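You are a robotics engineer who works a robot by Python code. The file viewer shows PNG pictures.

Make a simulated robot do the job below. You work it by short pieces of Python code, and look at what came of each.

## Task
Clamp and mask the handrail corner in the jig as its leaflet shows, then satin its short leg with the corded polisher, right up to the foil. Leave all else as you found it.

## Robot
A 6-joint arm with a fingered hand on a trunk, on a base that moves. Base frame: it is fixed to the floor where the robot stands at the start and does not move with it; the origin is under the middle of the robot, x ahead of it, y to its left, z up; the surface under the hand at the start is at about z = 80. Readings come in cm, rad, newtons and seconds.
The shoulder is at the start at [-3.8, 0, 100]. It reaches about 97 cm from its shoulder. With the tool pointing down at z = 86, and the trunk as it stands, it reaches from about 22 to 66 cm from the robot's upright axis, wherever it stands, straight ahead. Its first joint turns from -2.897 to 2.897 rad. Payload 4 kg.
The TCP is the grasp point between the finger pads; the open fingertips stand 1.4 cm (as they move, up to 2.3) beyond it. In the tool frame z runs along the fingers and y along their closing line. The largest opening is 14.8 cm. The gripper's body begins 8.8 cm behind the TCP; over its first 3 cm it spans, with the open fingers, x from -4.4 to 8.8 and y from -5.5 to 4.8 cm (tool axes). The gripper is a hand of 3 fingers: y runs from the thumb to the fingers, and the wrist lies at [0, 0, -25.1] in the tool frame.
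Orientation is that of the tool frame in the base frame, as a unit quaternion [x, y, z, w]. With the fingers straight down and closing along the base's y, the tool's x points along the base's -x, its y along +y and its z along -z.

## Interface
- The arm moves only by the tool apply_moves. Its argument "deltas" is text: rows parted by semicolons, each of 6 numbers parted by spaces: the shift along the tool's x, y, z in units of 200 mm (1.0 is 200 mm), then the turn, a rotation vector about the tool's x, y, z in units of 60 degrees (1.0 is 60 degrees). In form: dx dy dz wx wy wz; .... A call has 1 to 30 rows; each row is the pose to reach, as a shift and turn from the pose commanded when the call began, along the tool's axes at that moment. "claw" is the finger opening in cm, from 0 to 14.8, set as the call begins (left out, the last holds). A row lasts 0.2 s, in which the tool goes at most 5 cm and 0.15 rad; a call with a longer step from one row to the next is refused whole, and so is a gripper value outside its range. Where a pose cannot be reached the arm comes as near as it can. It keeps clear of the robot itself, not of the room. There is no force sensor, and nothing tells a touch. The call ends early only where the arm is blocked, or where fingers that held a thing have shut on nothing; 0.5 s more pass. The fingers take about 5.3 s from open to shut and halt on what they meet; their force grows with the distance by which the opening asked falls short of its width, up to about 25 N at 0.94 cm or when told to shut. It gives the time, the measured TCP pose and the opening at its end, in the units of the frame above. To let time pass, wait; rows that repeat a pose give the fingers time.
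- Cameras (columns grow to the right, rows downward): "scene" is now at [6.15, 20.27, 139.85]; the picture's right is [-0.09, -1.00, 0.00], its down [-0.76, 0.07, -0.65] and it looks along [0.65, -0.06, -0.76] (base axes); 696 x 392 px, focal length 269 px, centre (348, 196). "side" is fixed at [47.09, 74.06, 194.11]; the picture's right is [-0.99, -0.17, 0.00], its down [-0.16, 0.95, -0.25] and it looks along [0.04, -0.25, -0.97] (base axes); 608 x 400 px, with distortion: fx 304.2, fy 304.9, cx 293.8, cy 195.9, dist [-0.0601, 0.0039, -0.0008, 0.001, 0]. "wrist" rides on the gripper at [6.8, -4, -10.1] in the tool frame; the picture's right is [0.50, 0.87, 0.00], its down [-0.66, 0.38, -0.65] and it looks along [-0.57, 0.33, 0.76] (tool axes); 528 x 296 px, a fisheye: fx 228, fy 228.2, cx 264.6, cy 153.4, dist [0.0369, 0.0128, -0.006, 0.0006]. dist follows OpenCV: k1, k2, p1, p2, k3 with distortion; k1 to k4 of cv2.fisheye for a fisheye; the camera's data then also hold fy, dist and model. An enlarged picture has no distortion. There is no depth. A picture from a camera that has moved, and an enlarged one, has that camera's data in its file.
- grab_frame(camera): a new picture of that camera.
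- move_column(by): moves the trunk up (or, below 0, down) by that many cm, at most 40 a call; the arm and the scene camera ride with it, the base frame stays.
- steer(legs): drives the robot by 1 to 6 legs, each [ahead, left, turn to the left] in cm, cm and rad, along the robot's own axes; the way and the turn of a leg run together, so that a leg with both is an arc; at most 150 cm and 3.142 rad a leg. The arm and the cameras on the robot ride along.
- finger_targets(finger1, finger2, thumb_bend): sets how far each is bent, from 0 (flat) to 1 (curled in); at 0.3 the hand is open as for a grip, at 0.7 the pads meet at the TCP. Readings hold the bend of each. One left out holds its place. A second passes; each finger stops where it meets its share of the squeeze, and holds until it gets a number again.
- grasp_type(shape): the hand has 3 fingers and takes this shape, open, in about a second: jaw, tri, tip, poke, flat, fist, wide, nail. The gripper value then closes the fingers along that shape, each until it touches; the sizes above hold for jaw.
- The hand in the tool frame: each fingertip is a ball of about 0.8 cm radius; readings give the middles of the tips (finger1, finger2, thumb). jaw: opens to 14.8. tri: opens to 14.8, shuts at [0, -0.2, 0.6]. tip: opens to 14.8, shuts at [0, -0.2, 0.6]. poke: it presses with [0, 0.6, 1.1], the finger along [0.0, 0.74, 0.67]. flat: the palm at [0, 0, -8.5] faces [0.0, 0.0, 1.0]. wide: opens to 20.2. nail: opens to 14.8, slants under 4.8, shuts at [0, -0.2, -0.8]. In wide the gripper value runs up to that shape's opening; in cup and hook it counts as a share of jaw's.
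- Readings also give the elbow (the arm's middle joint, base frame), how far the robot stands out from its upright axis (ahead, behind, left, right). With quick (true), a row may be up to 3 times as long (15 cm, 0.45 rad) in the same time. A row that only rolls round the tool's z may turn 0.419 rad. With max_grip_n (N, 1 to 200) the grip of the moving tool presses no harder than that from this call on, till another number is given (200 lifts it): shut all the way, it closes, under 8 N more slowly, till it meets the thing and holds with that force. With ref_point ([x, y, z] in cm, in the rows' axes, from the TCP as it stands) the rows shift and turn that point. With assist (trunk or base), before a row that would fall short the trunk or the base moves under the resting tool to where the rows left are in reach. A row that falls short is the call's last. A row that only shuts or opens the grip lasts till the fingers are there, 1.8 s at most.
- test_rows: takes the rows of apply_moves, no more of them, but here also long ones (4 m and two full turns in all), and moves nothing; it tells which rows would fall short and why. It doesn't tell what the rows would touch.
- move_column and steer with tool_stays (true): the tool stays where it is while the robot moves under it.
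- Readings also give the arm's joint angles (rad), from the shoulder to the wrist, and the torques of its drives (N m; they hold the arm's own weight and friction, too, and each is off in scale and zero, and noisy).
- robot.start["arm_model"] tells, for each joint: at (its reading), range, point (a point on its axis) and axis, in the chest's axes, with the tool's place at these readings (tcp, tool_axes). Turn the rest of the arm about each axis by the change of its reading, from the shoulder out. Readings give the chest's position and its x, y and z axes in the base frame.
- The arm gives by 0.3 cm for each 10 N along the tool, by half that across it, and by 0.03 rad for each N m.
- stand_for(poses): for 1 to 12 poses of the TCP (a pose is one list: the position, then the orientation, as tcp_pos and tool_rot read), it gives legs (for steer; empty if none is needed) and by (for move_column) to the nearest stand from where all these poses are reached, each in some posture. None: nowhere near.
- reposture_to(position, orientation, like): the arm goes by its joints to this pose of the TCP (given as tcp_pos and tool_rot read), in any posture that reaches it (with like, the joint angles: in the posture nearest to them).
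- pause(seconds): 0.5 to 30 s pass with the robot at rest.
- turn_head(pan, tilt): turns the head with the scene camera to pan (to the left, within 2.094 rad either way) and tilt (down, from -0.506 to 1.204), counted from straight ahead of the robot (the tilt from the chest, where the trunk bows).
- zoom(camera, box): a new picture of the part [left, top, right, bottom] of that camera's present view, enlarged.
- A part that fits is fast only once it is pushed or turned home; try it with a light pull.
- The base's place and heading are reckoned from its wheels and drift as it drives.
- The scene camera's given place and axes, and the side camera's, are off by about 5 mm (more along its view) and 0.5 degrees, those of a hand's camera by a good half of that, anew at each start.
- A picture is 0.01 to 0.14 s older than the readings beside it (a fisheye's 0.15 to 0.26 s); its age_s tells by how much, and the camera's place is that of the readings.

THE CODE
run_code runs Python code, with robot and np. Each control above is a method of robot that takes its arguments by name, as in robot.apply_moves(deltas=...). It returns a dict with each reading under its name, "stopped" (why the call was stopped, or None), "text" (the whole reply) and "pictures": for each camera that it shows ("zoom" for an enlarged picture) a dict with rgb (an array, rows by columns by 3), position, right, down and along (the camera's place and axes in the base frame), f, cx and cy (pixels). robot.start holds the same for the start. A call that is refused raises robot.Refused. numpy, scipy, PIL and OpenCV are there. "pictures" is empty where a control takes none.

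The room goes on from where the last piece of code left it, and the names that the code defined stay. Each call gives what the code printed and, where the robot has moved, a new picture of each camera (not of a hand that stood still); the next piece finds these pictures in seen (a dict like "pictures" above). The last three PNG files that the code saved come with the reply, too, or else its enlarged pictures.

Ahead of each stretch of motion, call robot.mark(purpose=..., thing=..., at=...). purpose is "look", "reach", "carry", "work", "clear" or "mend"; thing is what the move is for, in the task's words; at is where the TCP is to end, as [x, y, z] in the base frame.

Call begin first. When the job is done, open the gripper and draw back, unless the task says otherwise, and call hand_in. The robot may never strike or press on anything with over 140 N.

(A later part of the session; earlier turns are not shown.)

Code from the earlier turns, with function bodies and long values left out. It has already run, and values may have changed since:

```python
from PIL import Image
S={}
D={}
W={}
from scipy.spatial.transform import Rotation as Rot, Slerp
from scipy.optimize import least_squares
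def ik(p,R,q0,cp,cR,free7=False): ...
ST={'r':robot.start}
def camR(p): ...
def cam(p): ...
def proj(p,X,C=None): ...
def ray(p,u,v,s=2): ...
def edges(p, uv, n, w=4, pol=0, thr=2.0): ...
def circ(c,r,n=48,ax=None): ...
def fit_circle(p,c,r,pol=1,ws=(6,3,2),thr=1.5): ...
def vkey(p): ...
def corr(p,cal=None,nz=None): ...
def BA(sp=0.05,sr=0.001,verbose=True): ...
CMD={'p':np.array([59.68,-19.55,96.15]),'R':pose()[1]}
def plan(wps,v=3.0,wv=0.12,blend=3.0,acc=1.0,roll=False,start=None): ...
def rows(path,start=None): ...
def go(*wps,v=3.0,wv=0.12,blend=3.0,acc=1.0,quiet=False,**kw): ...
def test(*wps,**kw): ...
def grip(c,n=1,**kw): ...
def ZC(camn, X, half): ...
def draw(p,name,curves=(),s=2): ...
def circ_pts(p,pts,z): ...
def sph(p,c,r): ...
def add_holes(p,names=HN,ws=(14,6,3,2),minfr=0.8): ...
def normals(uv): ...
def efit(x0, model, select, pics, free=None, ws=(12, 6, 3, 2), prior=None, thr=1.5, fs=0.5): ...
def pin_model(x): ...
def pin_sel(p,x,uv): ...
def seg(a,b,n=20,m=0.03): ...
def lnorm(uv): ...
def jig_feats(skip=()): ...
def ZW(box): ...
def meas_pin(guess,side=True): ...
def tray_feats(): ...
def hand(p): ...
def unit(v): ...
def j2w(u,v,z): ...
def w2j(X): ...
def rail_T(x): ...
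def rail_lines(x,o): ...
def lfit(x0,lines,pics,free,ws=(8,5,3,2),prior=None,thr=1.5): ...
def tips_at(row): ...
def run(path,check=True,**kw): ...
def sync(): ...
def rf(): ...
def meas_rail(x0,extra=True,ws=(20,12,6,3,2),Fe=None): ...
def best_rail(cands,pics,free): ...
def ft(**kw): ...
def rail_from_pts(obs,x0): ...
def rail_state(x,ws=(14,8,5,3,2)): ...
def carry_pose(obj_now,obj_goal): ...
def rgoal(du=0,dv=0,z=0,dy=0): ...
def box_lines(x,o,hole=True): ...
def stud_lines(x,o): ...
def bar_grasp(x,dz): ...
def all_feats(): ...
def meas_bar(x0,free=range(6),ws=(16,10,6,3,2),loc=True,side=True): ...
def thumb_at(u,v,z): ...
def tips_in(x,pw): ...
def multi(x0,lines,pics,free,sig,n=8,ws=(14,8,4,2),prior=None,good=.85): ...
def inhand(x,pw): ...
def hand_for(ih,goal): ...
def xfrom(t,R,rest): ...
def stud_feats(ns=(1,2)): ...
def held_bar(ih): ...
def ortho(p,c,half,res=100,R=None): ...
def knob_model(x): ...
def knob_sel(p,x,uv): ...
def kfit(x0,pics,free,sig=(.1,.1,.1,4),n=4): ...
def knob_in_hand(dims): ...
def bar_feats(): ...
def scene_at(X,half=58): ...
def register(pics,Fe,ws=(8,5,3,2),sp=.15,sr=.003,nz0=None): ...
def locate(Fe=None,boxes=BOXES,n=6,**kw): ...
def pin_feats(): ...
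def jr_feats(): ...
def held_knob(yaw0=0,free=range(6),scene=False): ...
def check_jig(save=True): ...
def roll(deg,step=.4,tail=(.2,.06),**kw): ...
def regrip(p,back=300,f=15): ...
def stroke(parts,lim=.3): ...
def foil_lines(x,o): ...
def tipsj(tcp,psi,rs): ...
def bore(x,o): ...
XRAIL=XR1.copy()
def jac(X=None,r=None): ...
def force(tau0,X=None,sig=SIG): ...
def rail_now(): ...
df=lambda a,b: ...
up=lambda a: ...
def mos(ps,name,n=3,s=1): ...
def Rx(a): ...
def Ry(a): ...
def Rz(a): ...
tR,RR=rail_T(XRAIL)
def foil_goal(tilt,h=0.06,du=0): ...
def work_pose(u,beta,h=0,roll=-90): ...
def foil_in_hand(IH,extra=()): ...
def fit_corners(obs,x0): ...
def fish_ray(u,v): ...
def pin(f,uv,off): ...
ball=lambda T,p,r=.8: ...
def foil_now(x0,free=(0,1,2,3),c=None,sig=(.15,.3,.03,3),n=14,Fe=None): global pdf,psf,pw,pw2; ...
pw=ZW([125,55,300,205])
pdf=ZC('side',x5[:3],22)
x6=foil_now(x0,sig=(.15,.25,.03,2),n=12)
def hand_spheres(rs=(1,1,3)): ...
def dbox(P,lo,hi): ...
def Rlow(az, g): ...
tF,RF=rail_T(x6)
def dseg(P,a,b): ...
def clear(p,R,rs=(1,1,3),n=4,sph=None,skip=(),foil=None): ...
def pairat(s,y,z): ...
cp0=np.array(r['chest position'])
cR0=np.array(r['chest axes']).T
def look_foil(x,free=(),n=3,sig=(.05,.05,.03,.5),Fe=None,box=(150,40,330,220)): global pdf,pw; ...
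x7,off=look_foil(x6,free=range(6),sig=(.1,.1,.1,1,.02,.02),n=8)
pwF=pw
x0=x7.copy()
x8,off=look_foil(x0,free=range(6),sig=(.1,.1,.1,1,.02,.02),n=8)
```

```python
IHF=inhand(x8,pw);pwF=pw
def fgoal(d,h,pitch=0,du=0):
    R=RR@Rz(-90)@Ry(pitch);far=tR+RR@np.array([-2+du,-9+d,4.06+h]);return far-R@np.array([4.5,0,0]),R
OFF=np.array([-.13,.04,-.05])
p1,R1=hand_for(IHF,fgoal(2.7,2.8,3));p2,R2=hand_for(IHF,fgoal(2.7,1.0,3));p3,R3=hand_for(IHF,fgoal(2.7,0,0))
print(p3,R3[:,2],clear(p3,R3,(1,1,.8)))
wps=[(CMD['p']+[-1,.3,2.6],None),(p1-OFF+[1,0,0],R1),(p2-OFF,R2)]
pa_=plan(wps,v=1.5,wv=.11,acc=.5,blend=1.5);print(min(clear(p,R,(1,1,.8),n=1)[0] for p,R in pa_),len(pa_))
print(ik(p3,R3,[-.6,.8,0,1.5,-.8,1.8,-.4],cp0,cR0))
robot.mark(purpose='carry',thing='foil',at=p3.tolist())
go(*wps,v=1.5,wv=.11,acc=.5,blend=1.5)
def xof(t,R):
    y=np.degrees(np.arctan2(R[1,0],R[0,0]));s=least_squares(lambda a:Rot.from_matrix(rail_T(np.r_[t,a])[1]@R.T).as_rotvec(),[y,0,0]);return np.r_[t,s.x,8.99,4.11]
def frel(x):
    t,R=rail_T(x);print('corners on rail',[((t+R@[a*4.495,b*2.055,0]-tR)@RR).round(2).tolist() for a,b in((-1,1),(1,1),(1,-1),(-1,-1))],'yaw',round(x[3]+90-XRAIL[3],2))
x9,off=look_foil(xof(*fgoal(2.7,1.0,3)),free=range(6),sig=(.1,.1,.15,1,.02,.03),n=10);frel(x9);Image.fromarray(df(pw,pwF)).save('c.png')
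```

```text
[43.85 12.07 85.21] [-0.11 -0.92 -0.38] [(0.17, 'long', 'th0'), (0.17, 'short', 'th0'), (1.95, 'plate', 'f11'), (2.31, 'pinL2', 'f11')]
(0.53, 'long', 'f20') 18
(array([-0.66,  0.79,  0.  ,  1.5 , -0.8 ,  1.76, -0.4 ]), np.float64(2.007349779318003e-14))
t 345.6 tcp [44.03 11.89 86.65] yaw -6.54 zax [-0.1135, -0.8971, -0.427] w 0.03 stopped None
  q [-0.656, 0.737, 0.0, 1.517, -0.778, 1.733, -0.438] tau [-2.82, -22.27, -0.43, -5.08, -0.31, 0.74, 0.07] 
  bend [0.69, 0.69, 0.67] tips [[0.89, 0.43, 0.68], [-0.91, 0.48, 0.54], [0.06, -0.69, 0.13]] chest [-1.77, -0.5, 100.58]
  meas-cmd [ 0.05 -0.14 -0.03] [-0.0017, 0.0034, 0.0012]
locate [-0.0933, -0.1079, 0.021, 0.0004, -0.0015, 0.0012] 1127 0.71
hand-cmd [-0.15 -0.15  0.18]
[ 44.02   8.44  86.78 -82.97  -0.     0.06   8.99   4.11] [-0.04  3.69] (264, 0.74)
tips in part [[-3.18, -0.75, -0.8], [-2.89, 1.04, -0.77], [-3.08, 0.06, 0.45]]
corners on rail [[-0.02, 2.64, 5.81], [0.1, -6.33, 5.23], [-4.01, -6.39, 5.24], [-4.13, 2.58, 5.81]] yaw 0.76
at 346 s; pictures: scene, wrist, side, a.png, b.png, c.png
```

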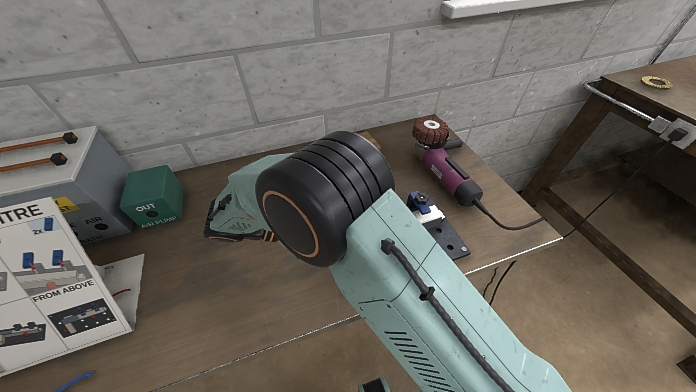

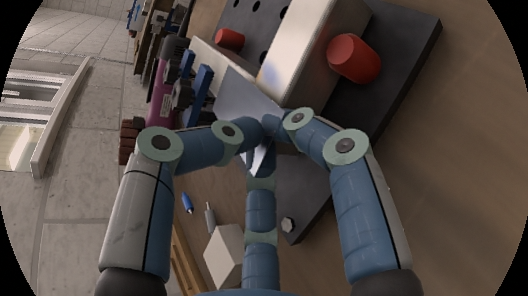

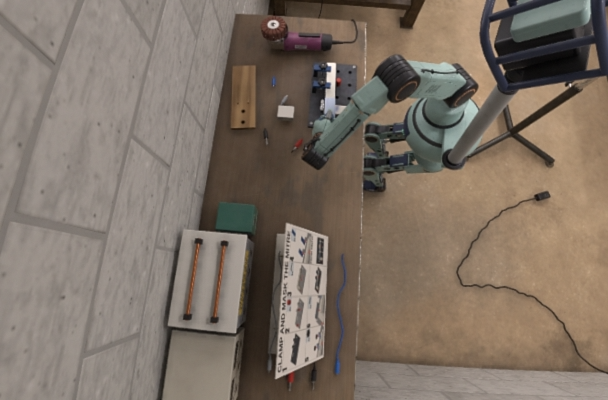

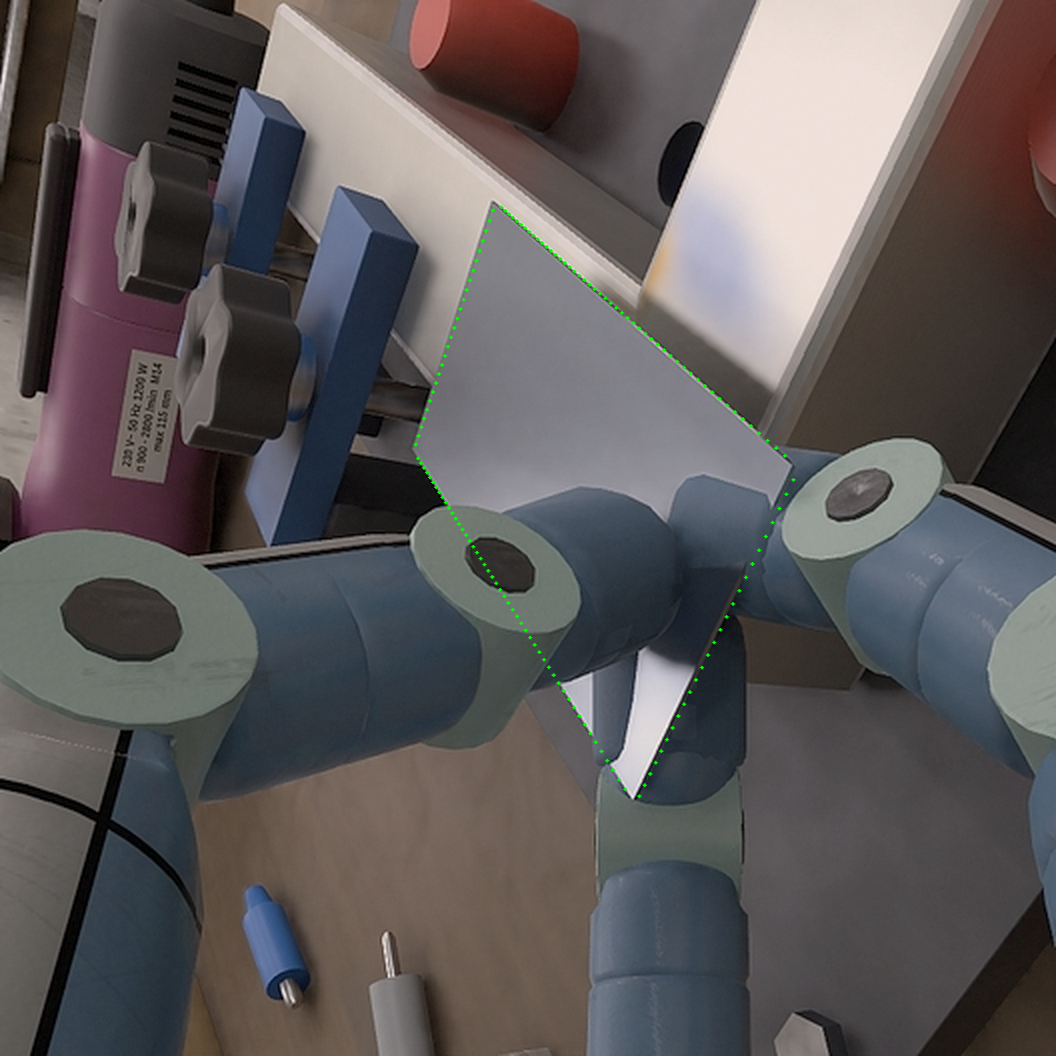

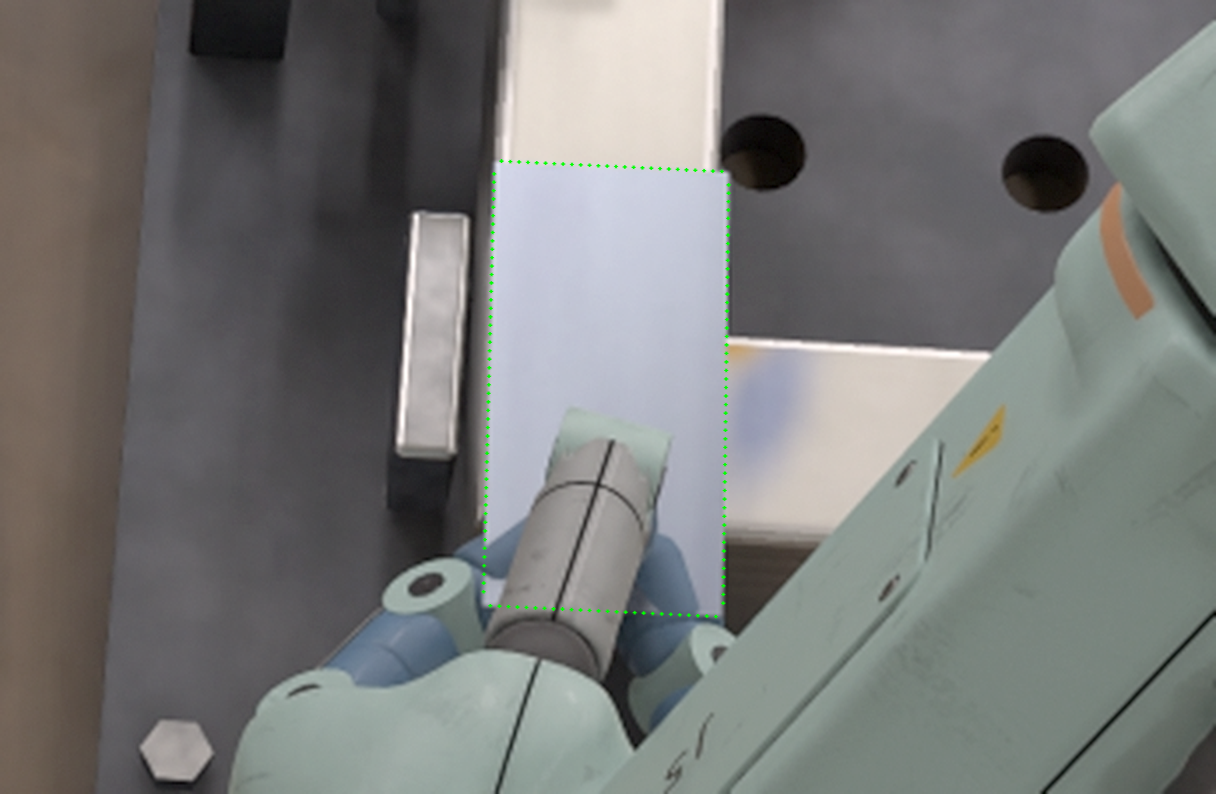

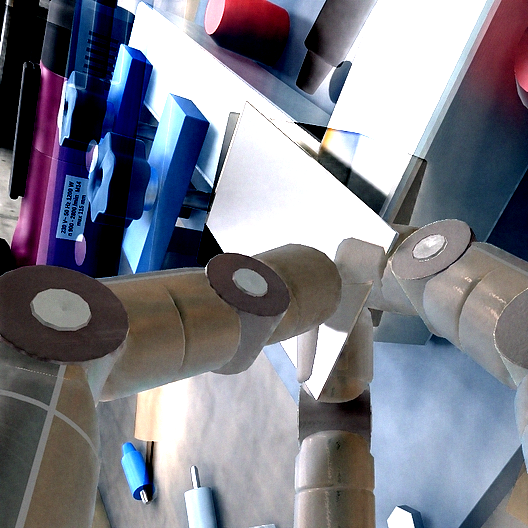

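```python
W['polF']=ZW([95,20,215,180]);S['pol2']=ZC('scene',[62,-24,86],58);D['pol2']=ZC('side',[58,-25,86],50)
pn,Rn=carry_pose(rail_T(x9),fgoal(2.75,.05,1.0))
go((pn,Rn),v=.4,wv=.03,acc=.25)
x10,off=look_foil(xof(*fgoal(2.75,.05,1)),free=range(6),sig=(.1,.1,.08,1,.01,.01),n=8);frel(x10)
```

```text
t 347.0 tcp [44.13 12.04 85.18] yaw -9.34 zax [-0.121, -0.9124, -0.3909] w 0.03 stopped None
  q [-0.656, 0.794, 0.0, 1.484, -0.789, 1.759, -0.405] tau [-3.34, -23.01, -0.45, -4.96, -0.26, 0.57, 0.12] 
  bend [0.69, 0.69, 0.67] tips [[0.89, 0.43, 0.68], [-0.91, 0.48, 0.54], [-0.02, -0.56, 0.17]] chest [-1.78, -0.5, 100.58]
  meas-cmd [ 0.1 -0.1  0. ] [0.0036, -0.0009, 0.0015]
locate [-0.1316, 0.1737, -0.0658, 0.0058, 0.0003, -0.0005] 1060 0.69
hand-cmd [-0.25 -0.07  0.14]
[ 44.01   8.45  85.32 -83.77   0.     0.01   8.99   4.11] [0.15 0.61] (272, 0.81)
tips in part [[-3.39, -0.81, -0.7], [-3.1, 0.98, -0.68], [-3.26, 0.09, 0.42]]
corners on rail [[0.03, 2.63, 4.12], [0.02, -6.36, 4.02], [-4.09, -6.36, 4.01], [-4.08, 2.63, 4.11]] yaw -0.04
at 347 s; pictures: scene, wrist, side, a.png, b.png
```

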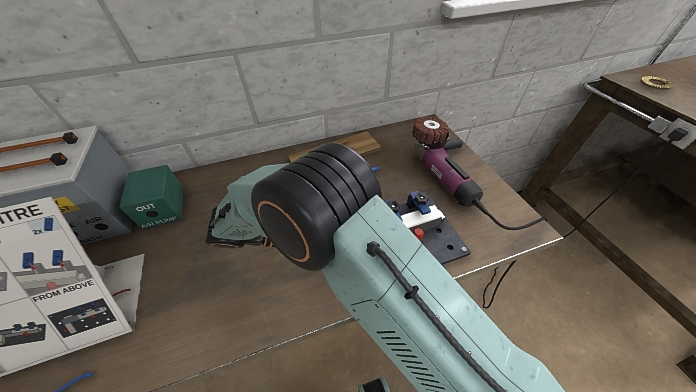

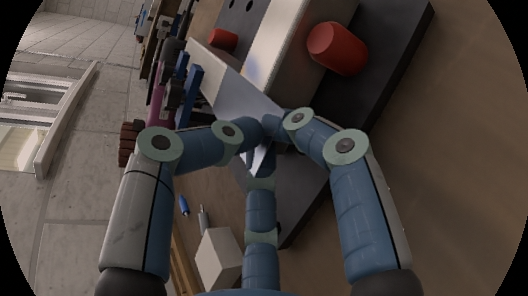

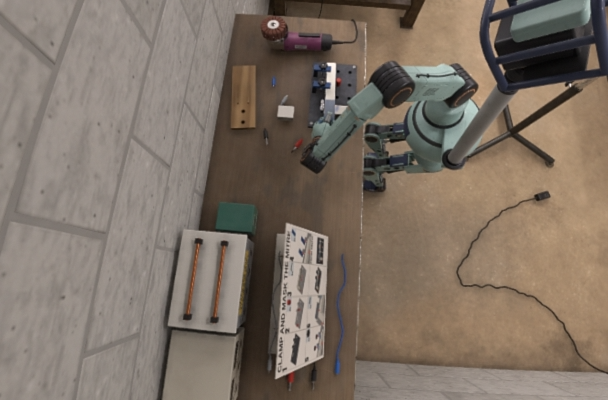

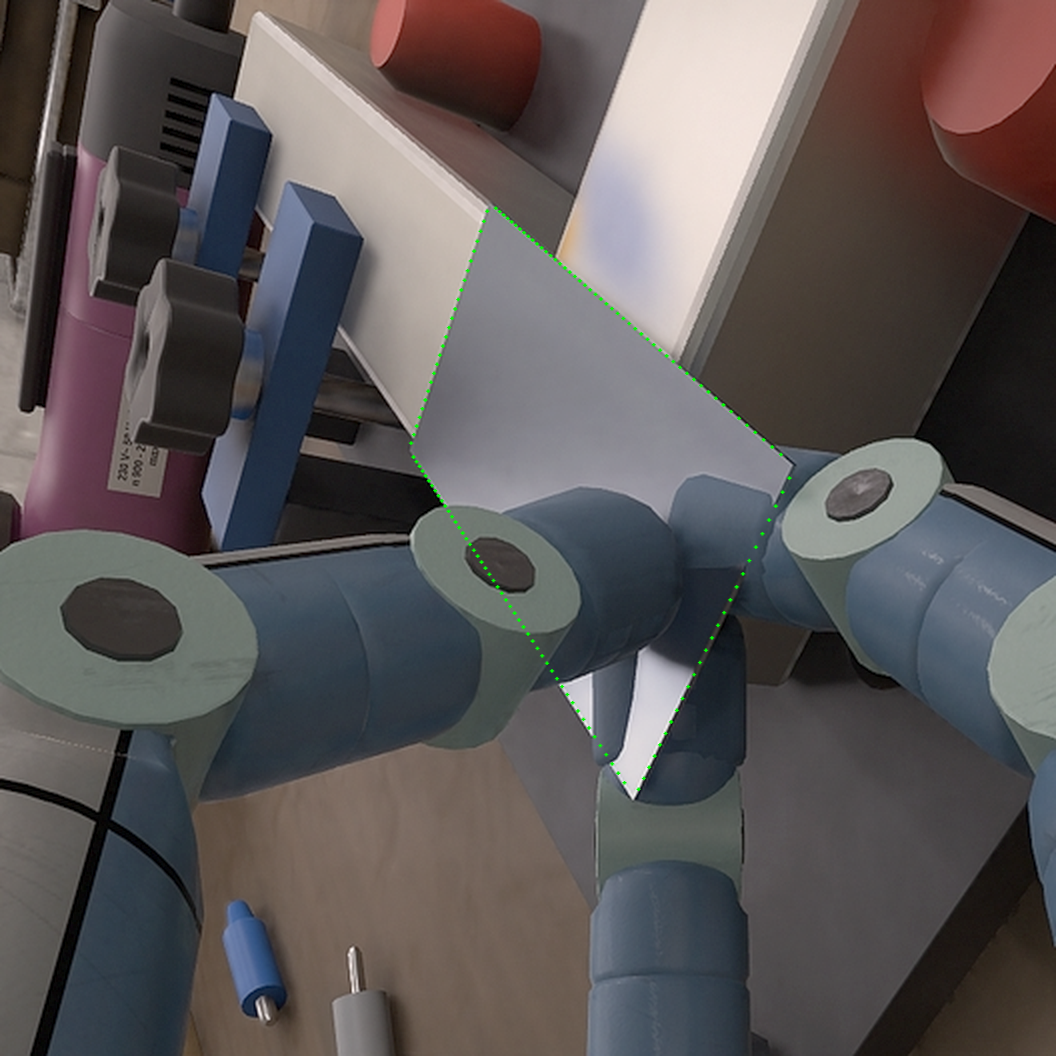

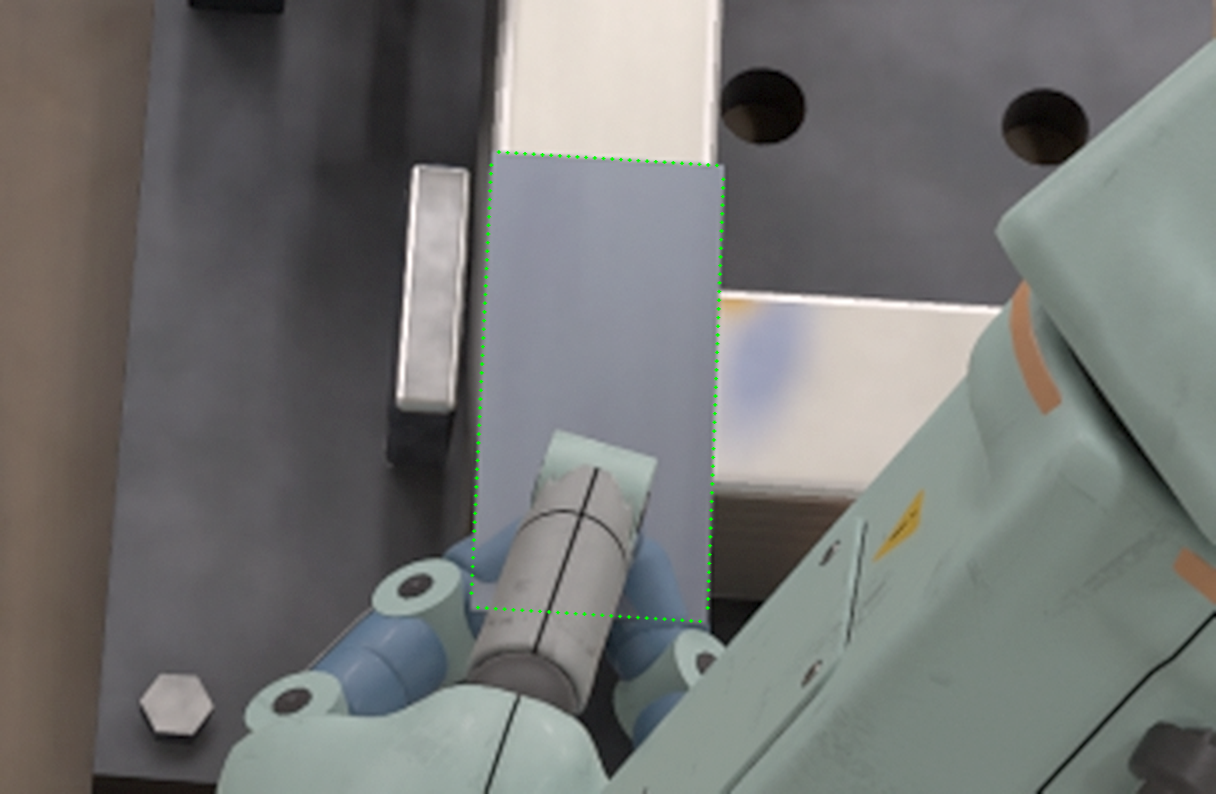

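```python
P=CMD['p']+[0,0,-.75]
robot.mark(purpose='clear',thing='foil',at=P.tolist())
ft(thumb_bend=.59)
go((P,None),v=.3,acc=.2)
x11,off=look_foil(xof(*fgoal(2.55,0,0)),free=(0,1,3),sig=(.15,.2,.0,2),n=10);frel(x11)
```

```text
t 348.3 tcp [44.13 12.05 85.17] yaw -8.93 zax [-0.1215, -0.9124, -0.3908] w 1.84 stopped None
  q [-0.658, 0.794, 0.0, 1.484, -0.789, 1.758, -0.405] tau [-2.84, -22.8, -0.56, -5.09, -0.34, 0.84, 0.08] 
  bend [0.69, 0.7, 0.59] tips [[0.86, 0.51, 0.63], [-0.8, 0.19, 0.5], [0.0, -2.68, 0.5]] chest [-1.78, -0.5, 100.58]
t 349.4 tcp [44.08 12.01 84.33] yaw -8.93 zax [-0.1215, -0.9124, -0.3908] w 1.94 stopped None
  q [-0.654, 0.81, 0.0, 1.48, -0.789, 1.749, -0.398] tau [-3.16, -22.77, -0.34, -4.85, -0.27, 0.77, 0.12] 
  bend [0.69, 0.7, 0.59] tips [[0.86, 0.51, 0.63], [-0.8, 0.19, 0.5], [-0.02, -2.78, 0.55]] chest [-1.78, -0.5, 100.58]
  meas-cmd [ 0.05 -0.13 -0.1 ] [0.0038, 0.0019, 0.0021]
locate [-0.0098, 0.0278, -0.0915, 0.0009, 0.0022, 0.0007] 1012 0.71
hand-cmd [-0.18 -0.08 -0.02]
[ 43.96   8.52  85.31 -83.78   0.     0.     8.99   4.11] [0. 0.] (272, 0.68)
tips in part [[-3.36, -0.65, -1.62], [-2.96, 0.95, -1.26], [-1.99, -0.11, 1.45]]
corners on rail [[-0.01, 2.7, 4.06], [-0.02, -6.29, 4.06], [-4.13, -6.28, 4.06], [-4.12, 2.71, 4.06]] yaw -0.05
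at 349 s; pictures: scene, wrist, side, a.png, b.png
```

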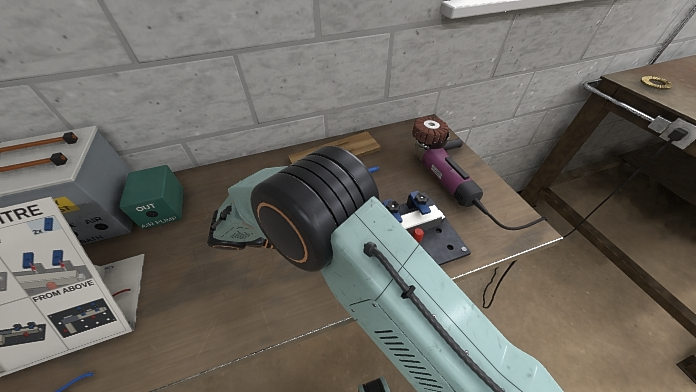

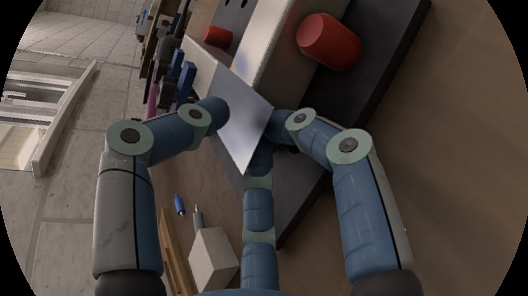

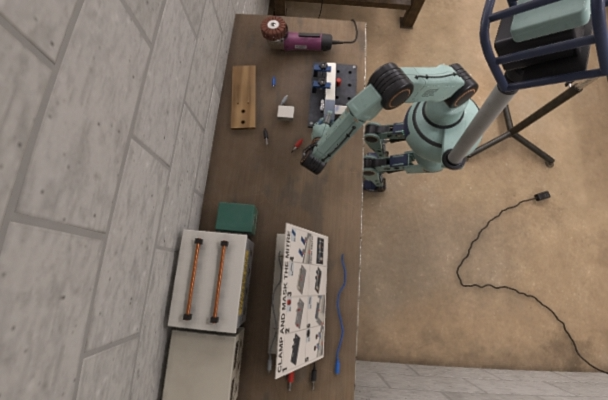

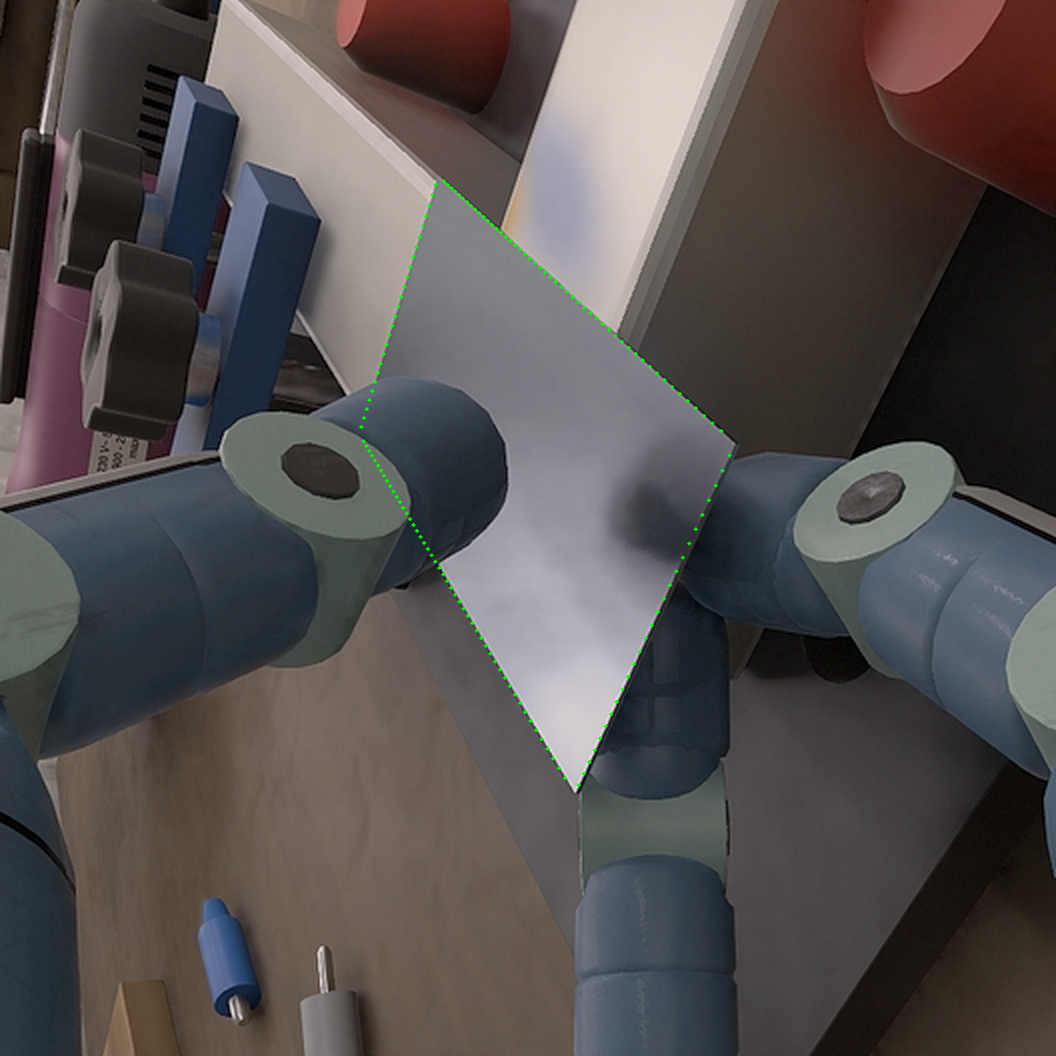

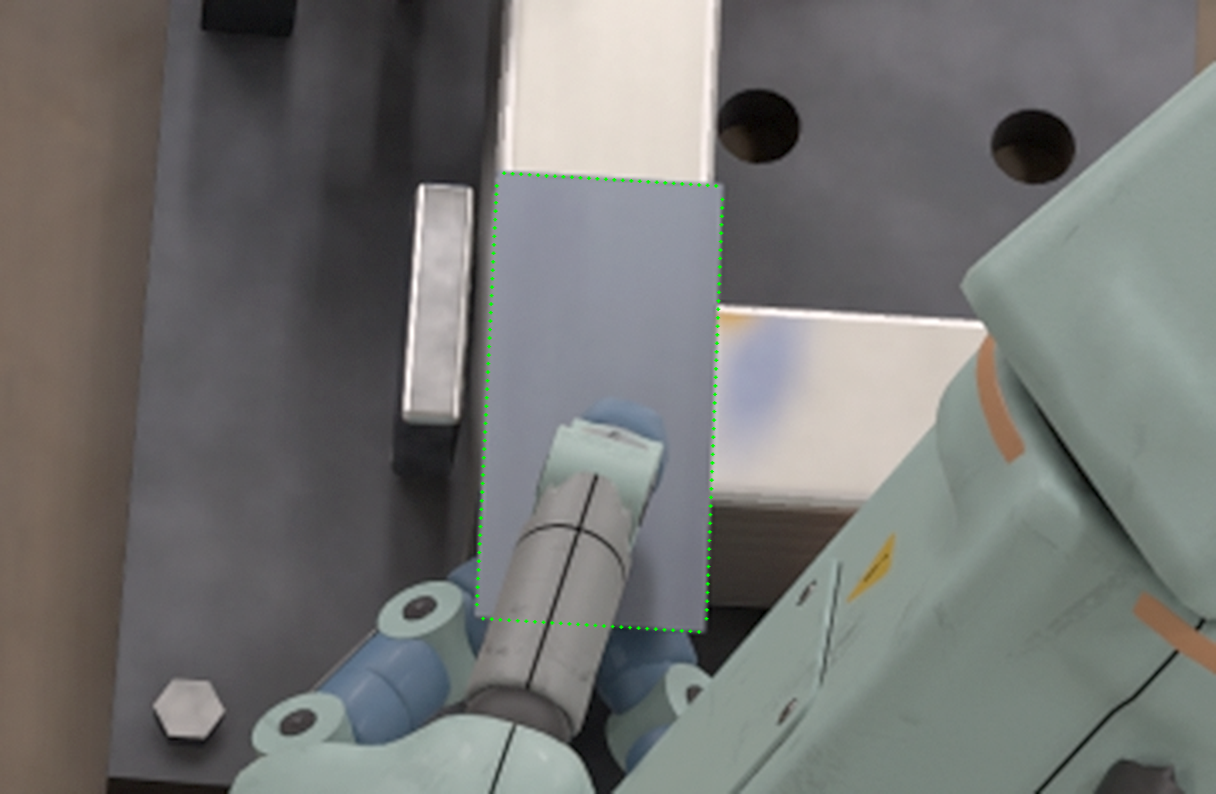

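```python
OFF=off.copy();RS=Rlow(XRAIL[3]-90,24)
def pr(dv,z,R,PAIR,du=0): return tR+RR@[-2+du,dv,4.03+z]-R@PAIR-OFF
robot.mark(purpose='work',thing='foil',at=pr(.75,0,RS,np.array([0,.7,.58])).tolist())
ft(finger1=.668,finger2=.668)
tp=np.array(ST['r']['fingertips']);PAIR=(tp[0]+tp[1])/2
wps=[(CMD['p']+RR@[0,2.2,0],None),(pr(4.1,-.9,RS,PAIR,-.07),RS),(pr(4.0,0,RS,PAIR,-.07),RS)]
pa_=plan(wps,v=.8,wv=.07,acc=.4,blend=.5);print(sorted(clear(p+OFF,R,(1.4,1.4,2.8),n=1,foil=rail_T(x11))[0] for p,R in pa_)[:3],clear(pr(.85,0,RS,PAIR)+OFF,RS,(1.4,1.4,2.8)))
go(*wps,v=.8,wv=.07,acc=.4,blend=.5)
x11,off=look_foil(x11,free=(0,1,3),sig=(.05,.05,.0,1),n=4);frel(x11)
```

```text
t 350.3 tcp [44.08 12.02 84.34] yaw -8.93 zax [-0.1215, -0.9124, -0.3908] w 2.35 stopped None
  q [-0.654, 0.81, 0.0, 1.48, -0.789, 1.749, -0.398] tau [-2.89, -22.7, -0.57, -5.15, -0.28, 0.83, 0.08] 
  bend [0.66, 0.66, 0.59] tips [[1.31, 0.8, 0.6], [-1.29, 0.67, 0.56], [-0.02, -2.78, 0.55]] chest [-1.78, -0.5, 100.58]
[(0.46, 'foil', 'f10'), (0.48, 'foil', 'f10'), (0.5, 'long', 'f20')] [(-0.07, 'long', 'f10'), (-0.07, 'short', 'f10'), (1.37, 'pinL2', 'f11'), (2.83, 'plate', 'f11')]
t 352.5 tcp [43.52 14.62 86.05] yaw 5.16 zax [0.0976, -0.9076, -0.4083] w 2.39 stopped None
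  q [-0.759, 0.721, 0.0, 1.621, -0.899, 1.662, -0.435] tau [-2.23, -21.23, -0.57, -5.16, -0.25, 0.86, 0.05] 
  bend [0.66, 0.66, 0.59] tips [[1.31, 0.8, 0.6], [-1.29, 0.67, 0.56], [-0.02, -2.78, 0.55]] chest [-1.78, -0.5, 100.58]
  meas-cmd [ 0.03  0.03 -0.15] [0.0024, -0.0061, -0.0052]
locate [-0.1324, -0.0154, -0.3294, 0.0011, 0.0019, 0.0013] 1052 0.73
hand-cmd [-0.24 -0.03 -0.32]
[ 43.97   8.49  85.31 -83.78   0.     0.     8.99   4.11] [0. 0.] (299, 0.68)
tips in part [[-5.9, -1.37, -0.4], [-5.88, 1.23, -0.26], [-4.48, -0.04, 2.89]]
corners on rail [[0.0, 2.67, 4.06], [-0.01, -6.32, 4.06], [-4.12, -6.32, 4.06], [-4.11, 2.67, 4.06]] yaw -0.06
at 353 s; pictures: scene, wrist, side, a.png, b.png
```

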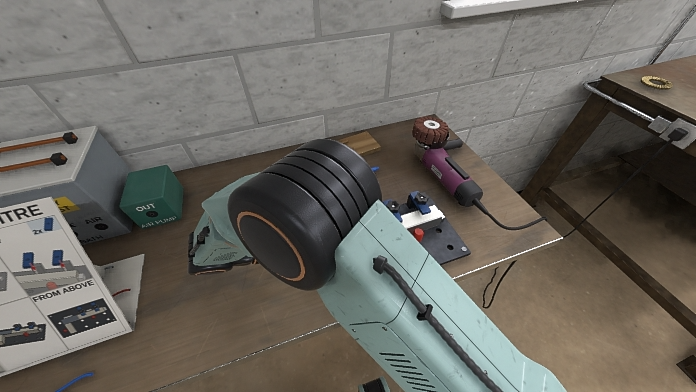

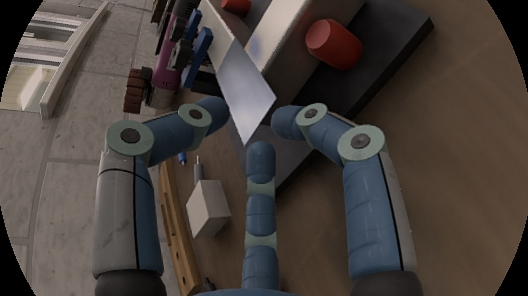

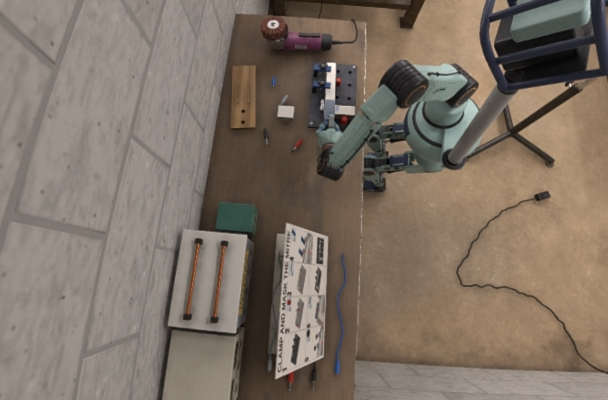

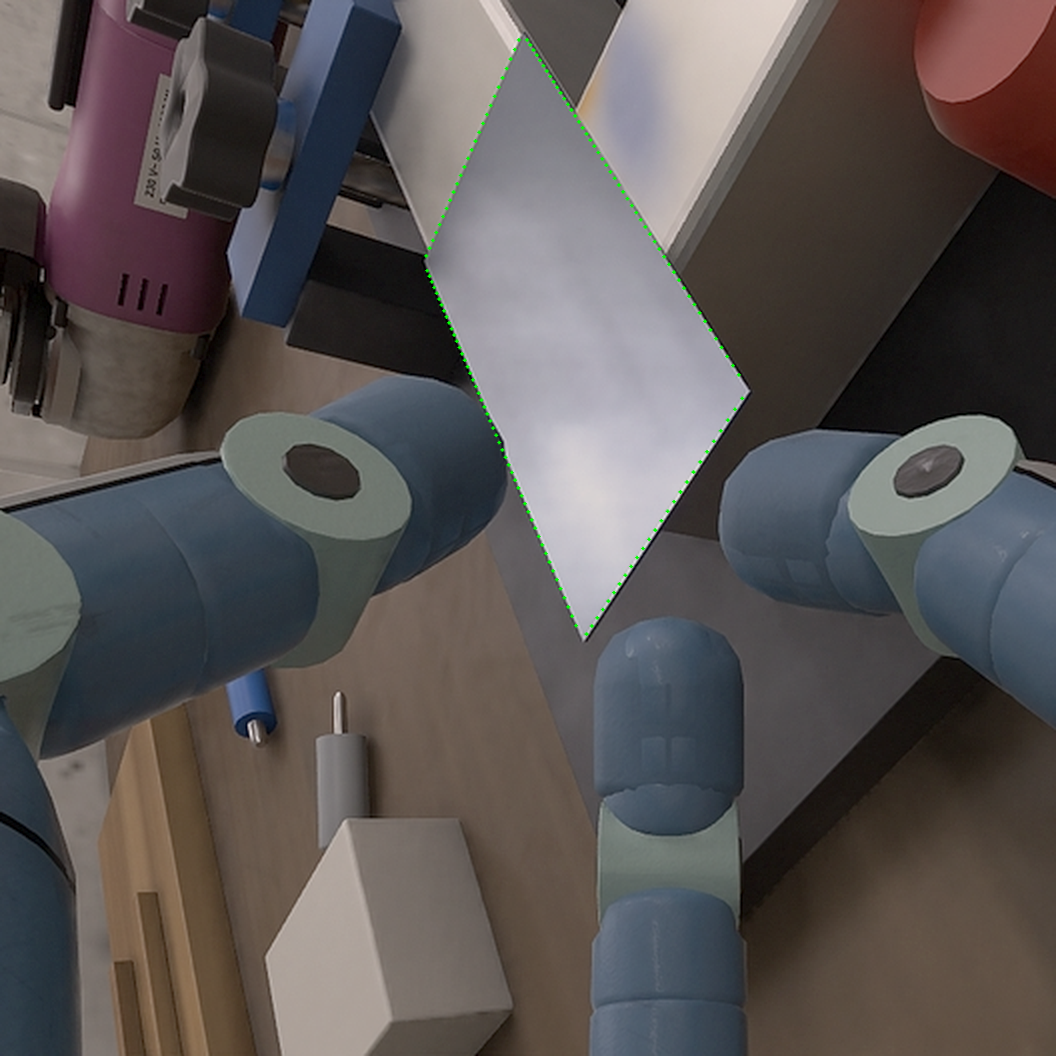

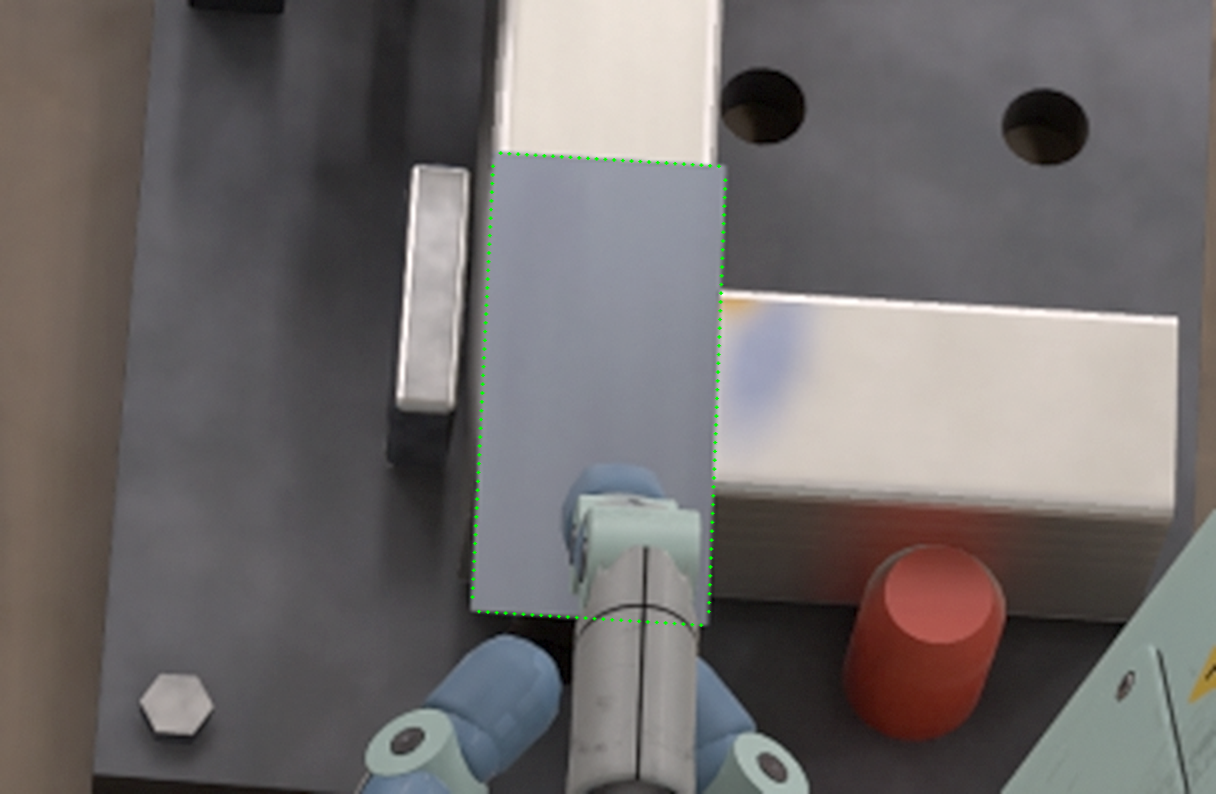

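```python
W['polG']=ZW([95,10,215,130])
c0=CMD['p'].copy()
go((c0+RR@[0.04,-.35,.22],None),(c0+RR@[.1,-2.9,.22],None),v=.4,acc=.25,blend=.2)
x0=xof(*fgoal(.4,0,0))
x12,off=look_foil(x0,free=(0,1,3),sig=(.1,.2,.0,1),n=8);frel(x12)
```

```text
t 354.8 tcp [43.97 11.71 86.42] yaw 5.16 zax [0.0976, -0.9076, -0.4083] w 2.39 stopped None
  q [-0.716, 0.681, 0.0, 1.691, -0.929, 1.621, -0.431] tau [-2.44, -21.19, -0.45, -4.81, -0.35, 0.75, 0.06] 
  bend [0.66, 0.66, 0.59] tips [[1.31, 0.8, 0.6], [-1.29, 0.67, 0.56], [-0.02, -2.78, 0.55]] chest [-1.78, -0.5, 100.58]
  meas-cmd [ 0.06 -0.01 -0.  ] [0.0024, -0.0061, -0.0052]
locate [-0.0573, 0.0222, -0.1143, 0.001, 0.002, 0.0005] 1122 0.71
hand-cmd [-0.15 -0.06 -0.05]
[ 44.17   6.12  85.31 -84.17   0.     0.     8.99   4.11] [0. 0.] (274, 0.7)
tips in part [[-5.33, -1.16, 0.09], [-5.32, 1.44, 0.22], [-3.92, 0.17, 3.38]]
corners on rail [[-0.03, 0.28, 4.06], [-0.1, -8.71, 4.06], [-4.21, -8.68, 4.06], [-4.14, 0.31, 4.06]] yaw -0.44
at 355 s; pictures: scene, wrist, side, a.png, b.png
```

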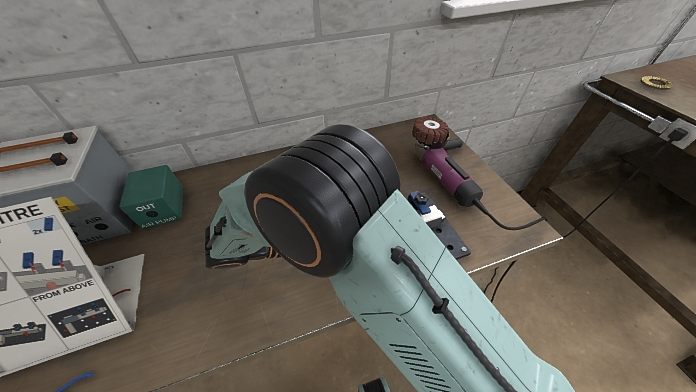

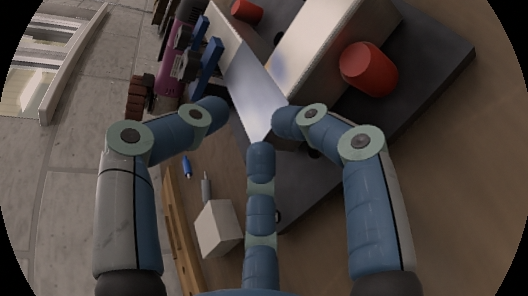

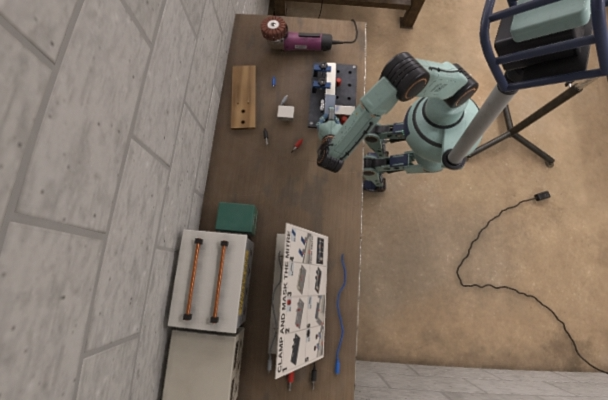

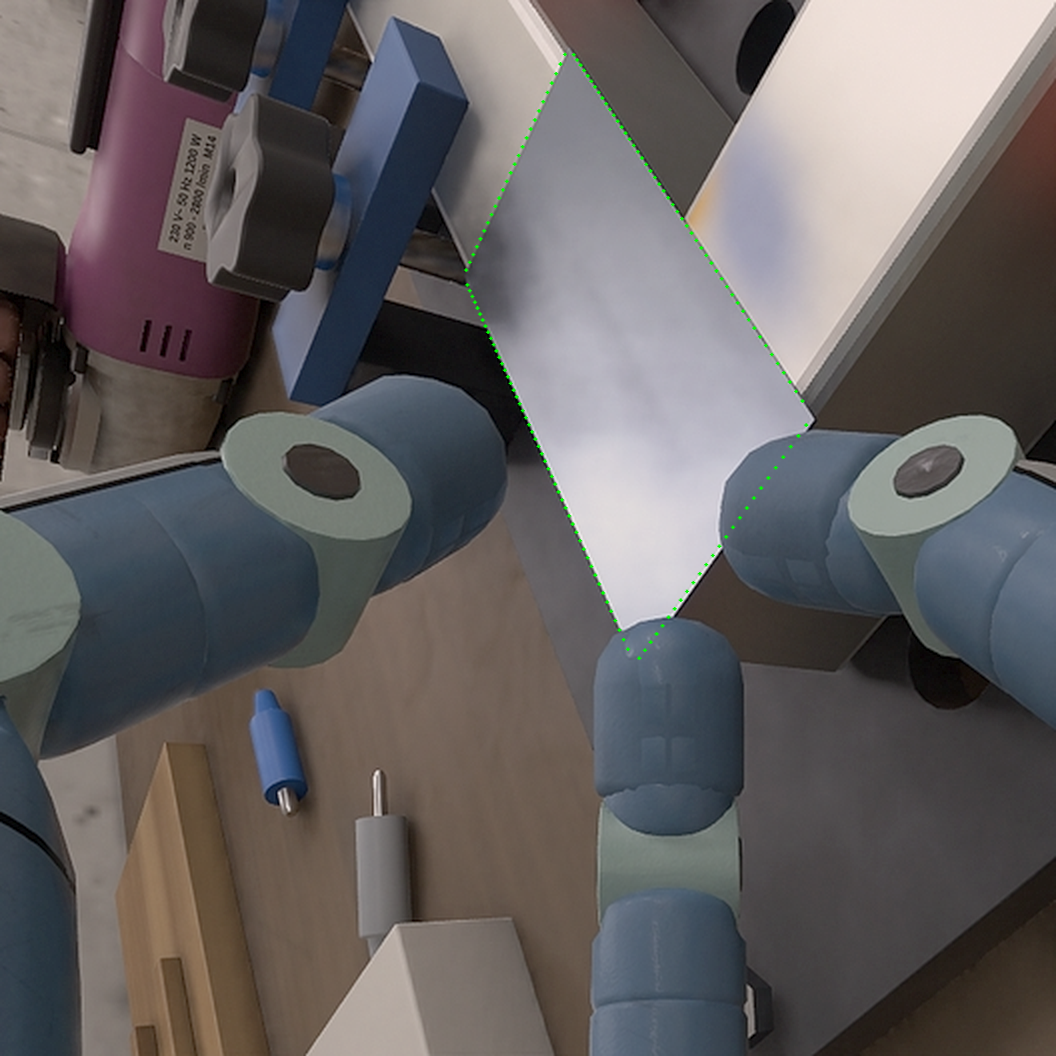

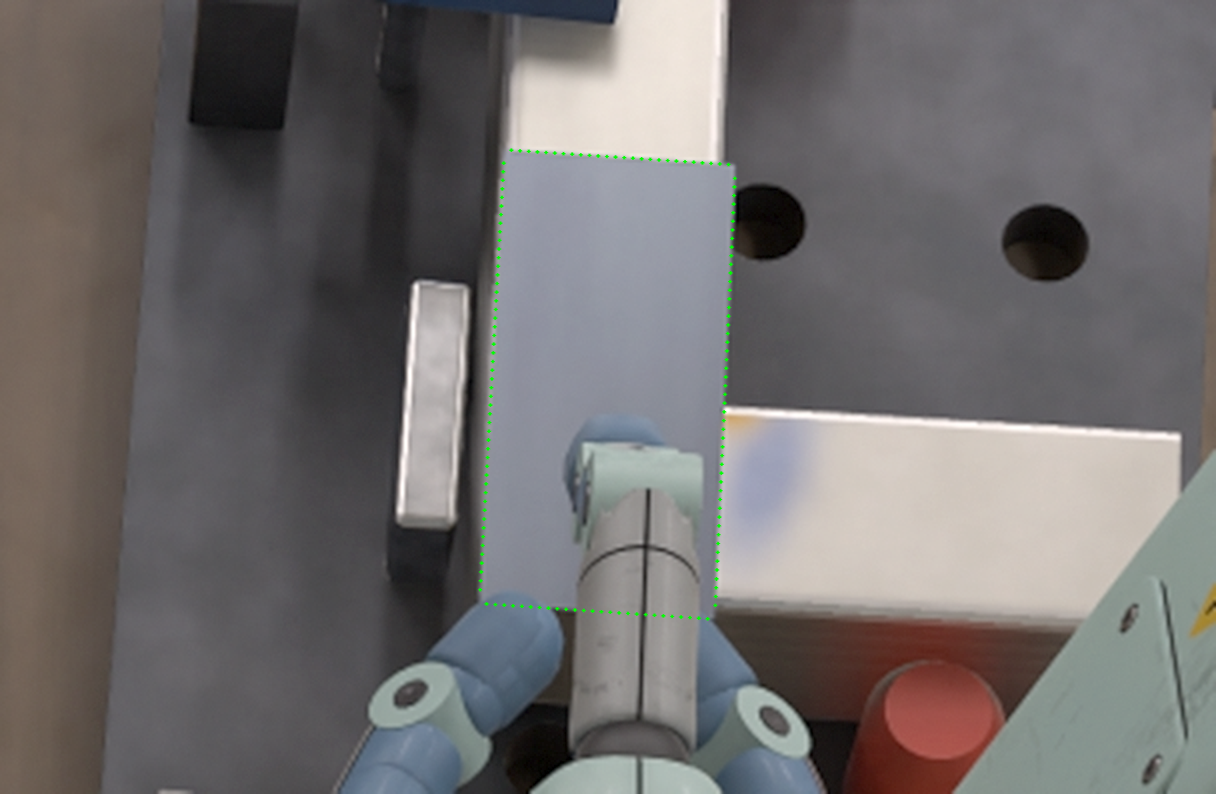

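```python
OFF=np.array([-.15,-.06,-.05])
c0=CMD['p'].copy();pm=c0+CMD['R']@PAIR;Rn=Rz(.5)@CMD['R']
go((pm+RR@[.07,-.27,-.08]-Rn@PAIR,Rn),v=.2,acc=.1)
RD=Rlow(XRAIL[3]-90,55)
wps=[(CMD['p']+RR@[0,.6,.1],None),(pr(1.2,2.0,Rlow(XRAIL[3]-90,34),PAIR),Rlow(XRAIL[3]-90,34)),(pr(-3.8,2.0,RD,PAIR),RD),(pr(-4.3,1.4,RD,PAIR),RD)]
pa_=plan(wps,v=1,wv=.09,acc=.4,blend=.6);print(sorted(clear(p+OFF,R,(1.4,1.4,2.8),n=1,foil=rail_T(x12))[0] for p,R in pa_[2:])[:3],clear(pr(-4.3,.85,RD,PAIR)+OFF,RD,(1.4,1.4,2.8)))
robot.mark(purpose='work',thing='foil',at=pr(-4.3,.8,RD,PAIR).tolist())
go(*wps,v=1,wv=.09,acc=.4,blend=.6)
x13,off=look_foil(xof(*fgoal(0,0,0)),free=(0,1,3),sig=(.1,.1,.0,1),n=8);frel(x13);TAU0=np.array(ST['r']['joint torques'])
```

```text
t 356.1 tcp [43.9  11.46 86.28] yaw 5.95 zax [0.1036, -0.9069, -0.4084] w 2.39 stopped None
  q [-0.714, 0.677, 0.0, 1.703, -0.937, 1.613, -0.429] tau [-2.56, -21.39, -0.38, -4.64, -0.32, 0.73, 0.14] 
  bend [0.66, 0.66, 0.59] tips [[1.31, 0.8, 0.6], [-1.29, 0.67, 0.56], [-0.02, -2.78, 0.55]] chest [-1.78, -0.5, 100.58]
  meas-cmd [-0.11 -0.   -0.06] [0.0022, -0.0034, -0.0061]
[(0.55, 'foil', 'f10'), (0.63, 'foil', 'f10'), (0.69, 'foil', 'f10')] [(0.08, 'long', 'f10'), (0.09, 'short', 'f20'), (2.05, 'fence', 'f20'), (3.3, 'pinL2', 'f11')]
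t 359.5 tcp [44.6   5.76 87.53] yaw 6.28 zax [0.0681, -0.571, -0.8181] w 2.38 stopped None
  q [-0.483, 0.305, 0.0, 1.934, -0.747, 1.117, -0.721] tau [-0.89, -16.31, -0.49, -5.51, -0.39, 0.36, 0.16] 
  bend [0.66, 0.66, 0.59] tips [[1.31, 0.8, 0.6], [-1.29, 0.67, 0.56], [-0.02, -2.78, 0.55]] chest [-1.77, -0.51, 100.58]
  meas-cmd [ 0.11 -0.07 -0.1 ] [-0.0014, -0.0044, 0.0031]
locate [-0.1657, 0.1932, 0.121, 0.0013, 0.0005, -0.0008] 810 0.69
hand-cmd [-0.21  0.18  0.08]
[ 44.2    5.85  85.31 -83.6    0.     0.     8.99   4.11] [0. 0.] (177, 0.54)
tips in part [[-0.45, -1.21, 1.45], [-0.37, 1.39, 1.56], [2.45, 0.12, 3.54]]
corners on rail [[-0.07, 0.03, 4.06], [-0.05, -8.96, 4.06], [-4.16, -8.97, 4.06], [-4.18, 0.02, 4.06]] yaw 0.13
at 359 s; pictures: scene, wrist, side, a.png, b.png
```

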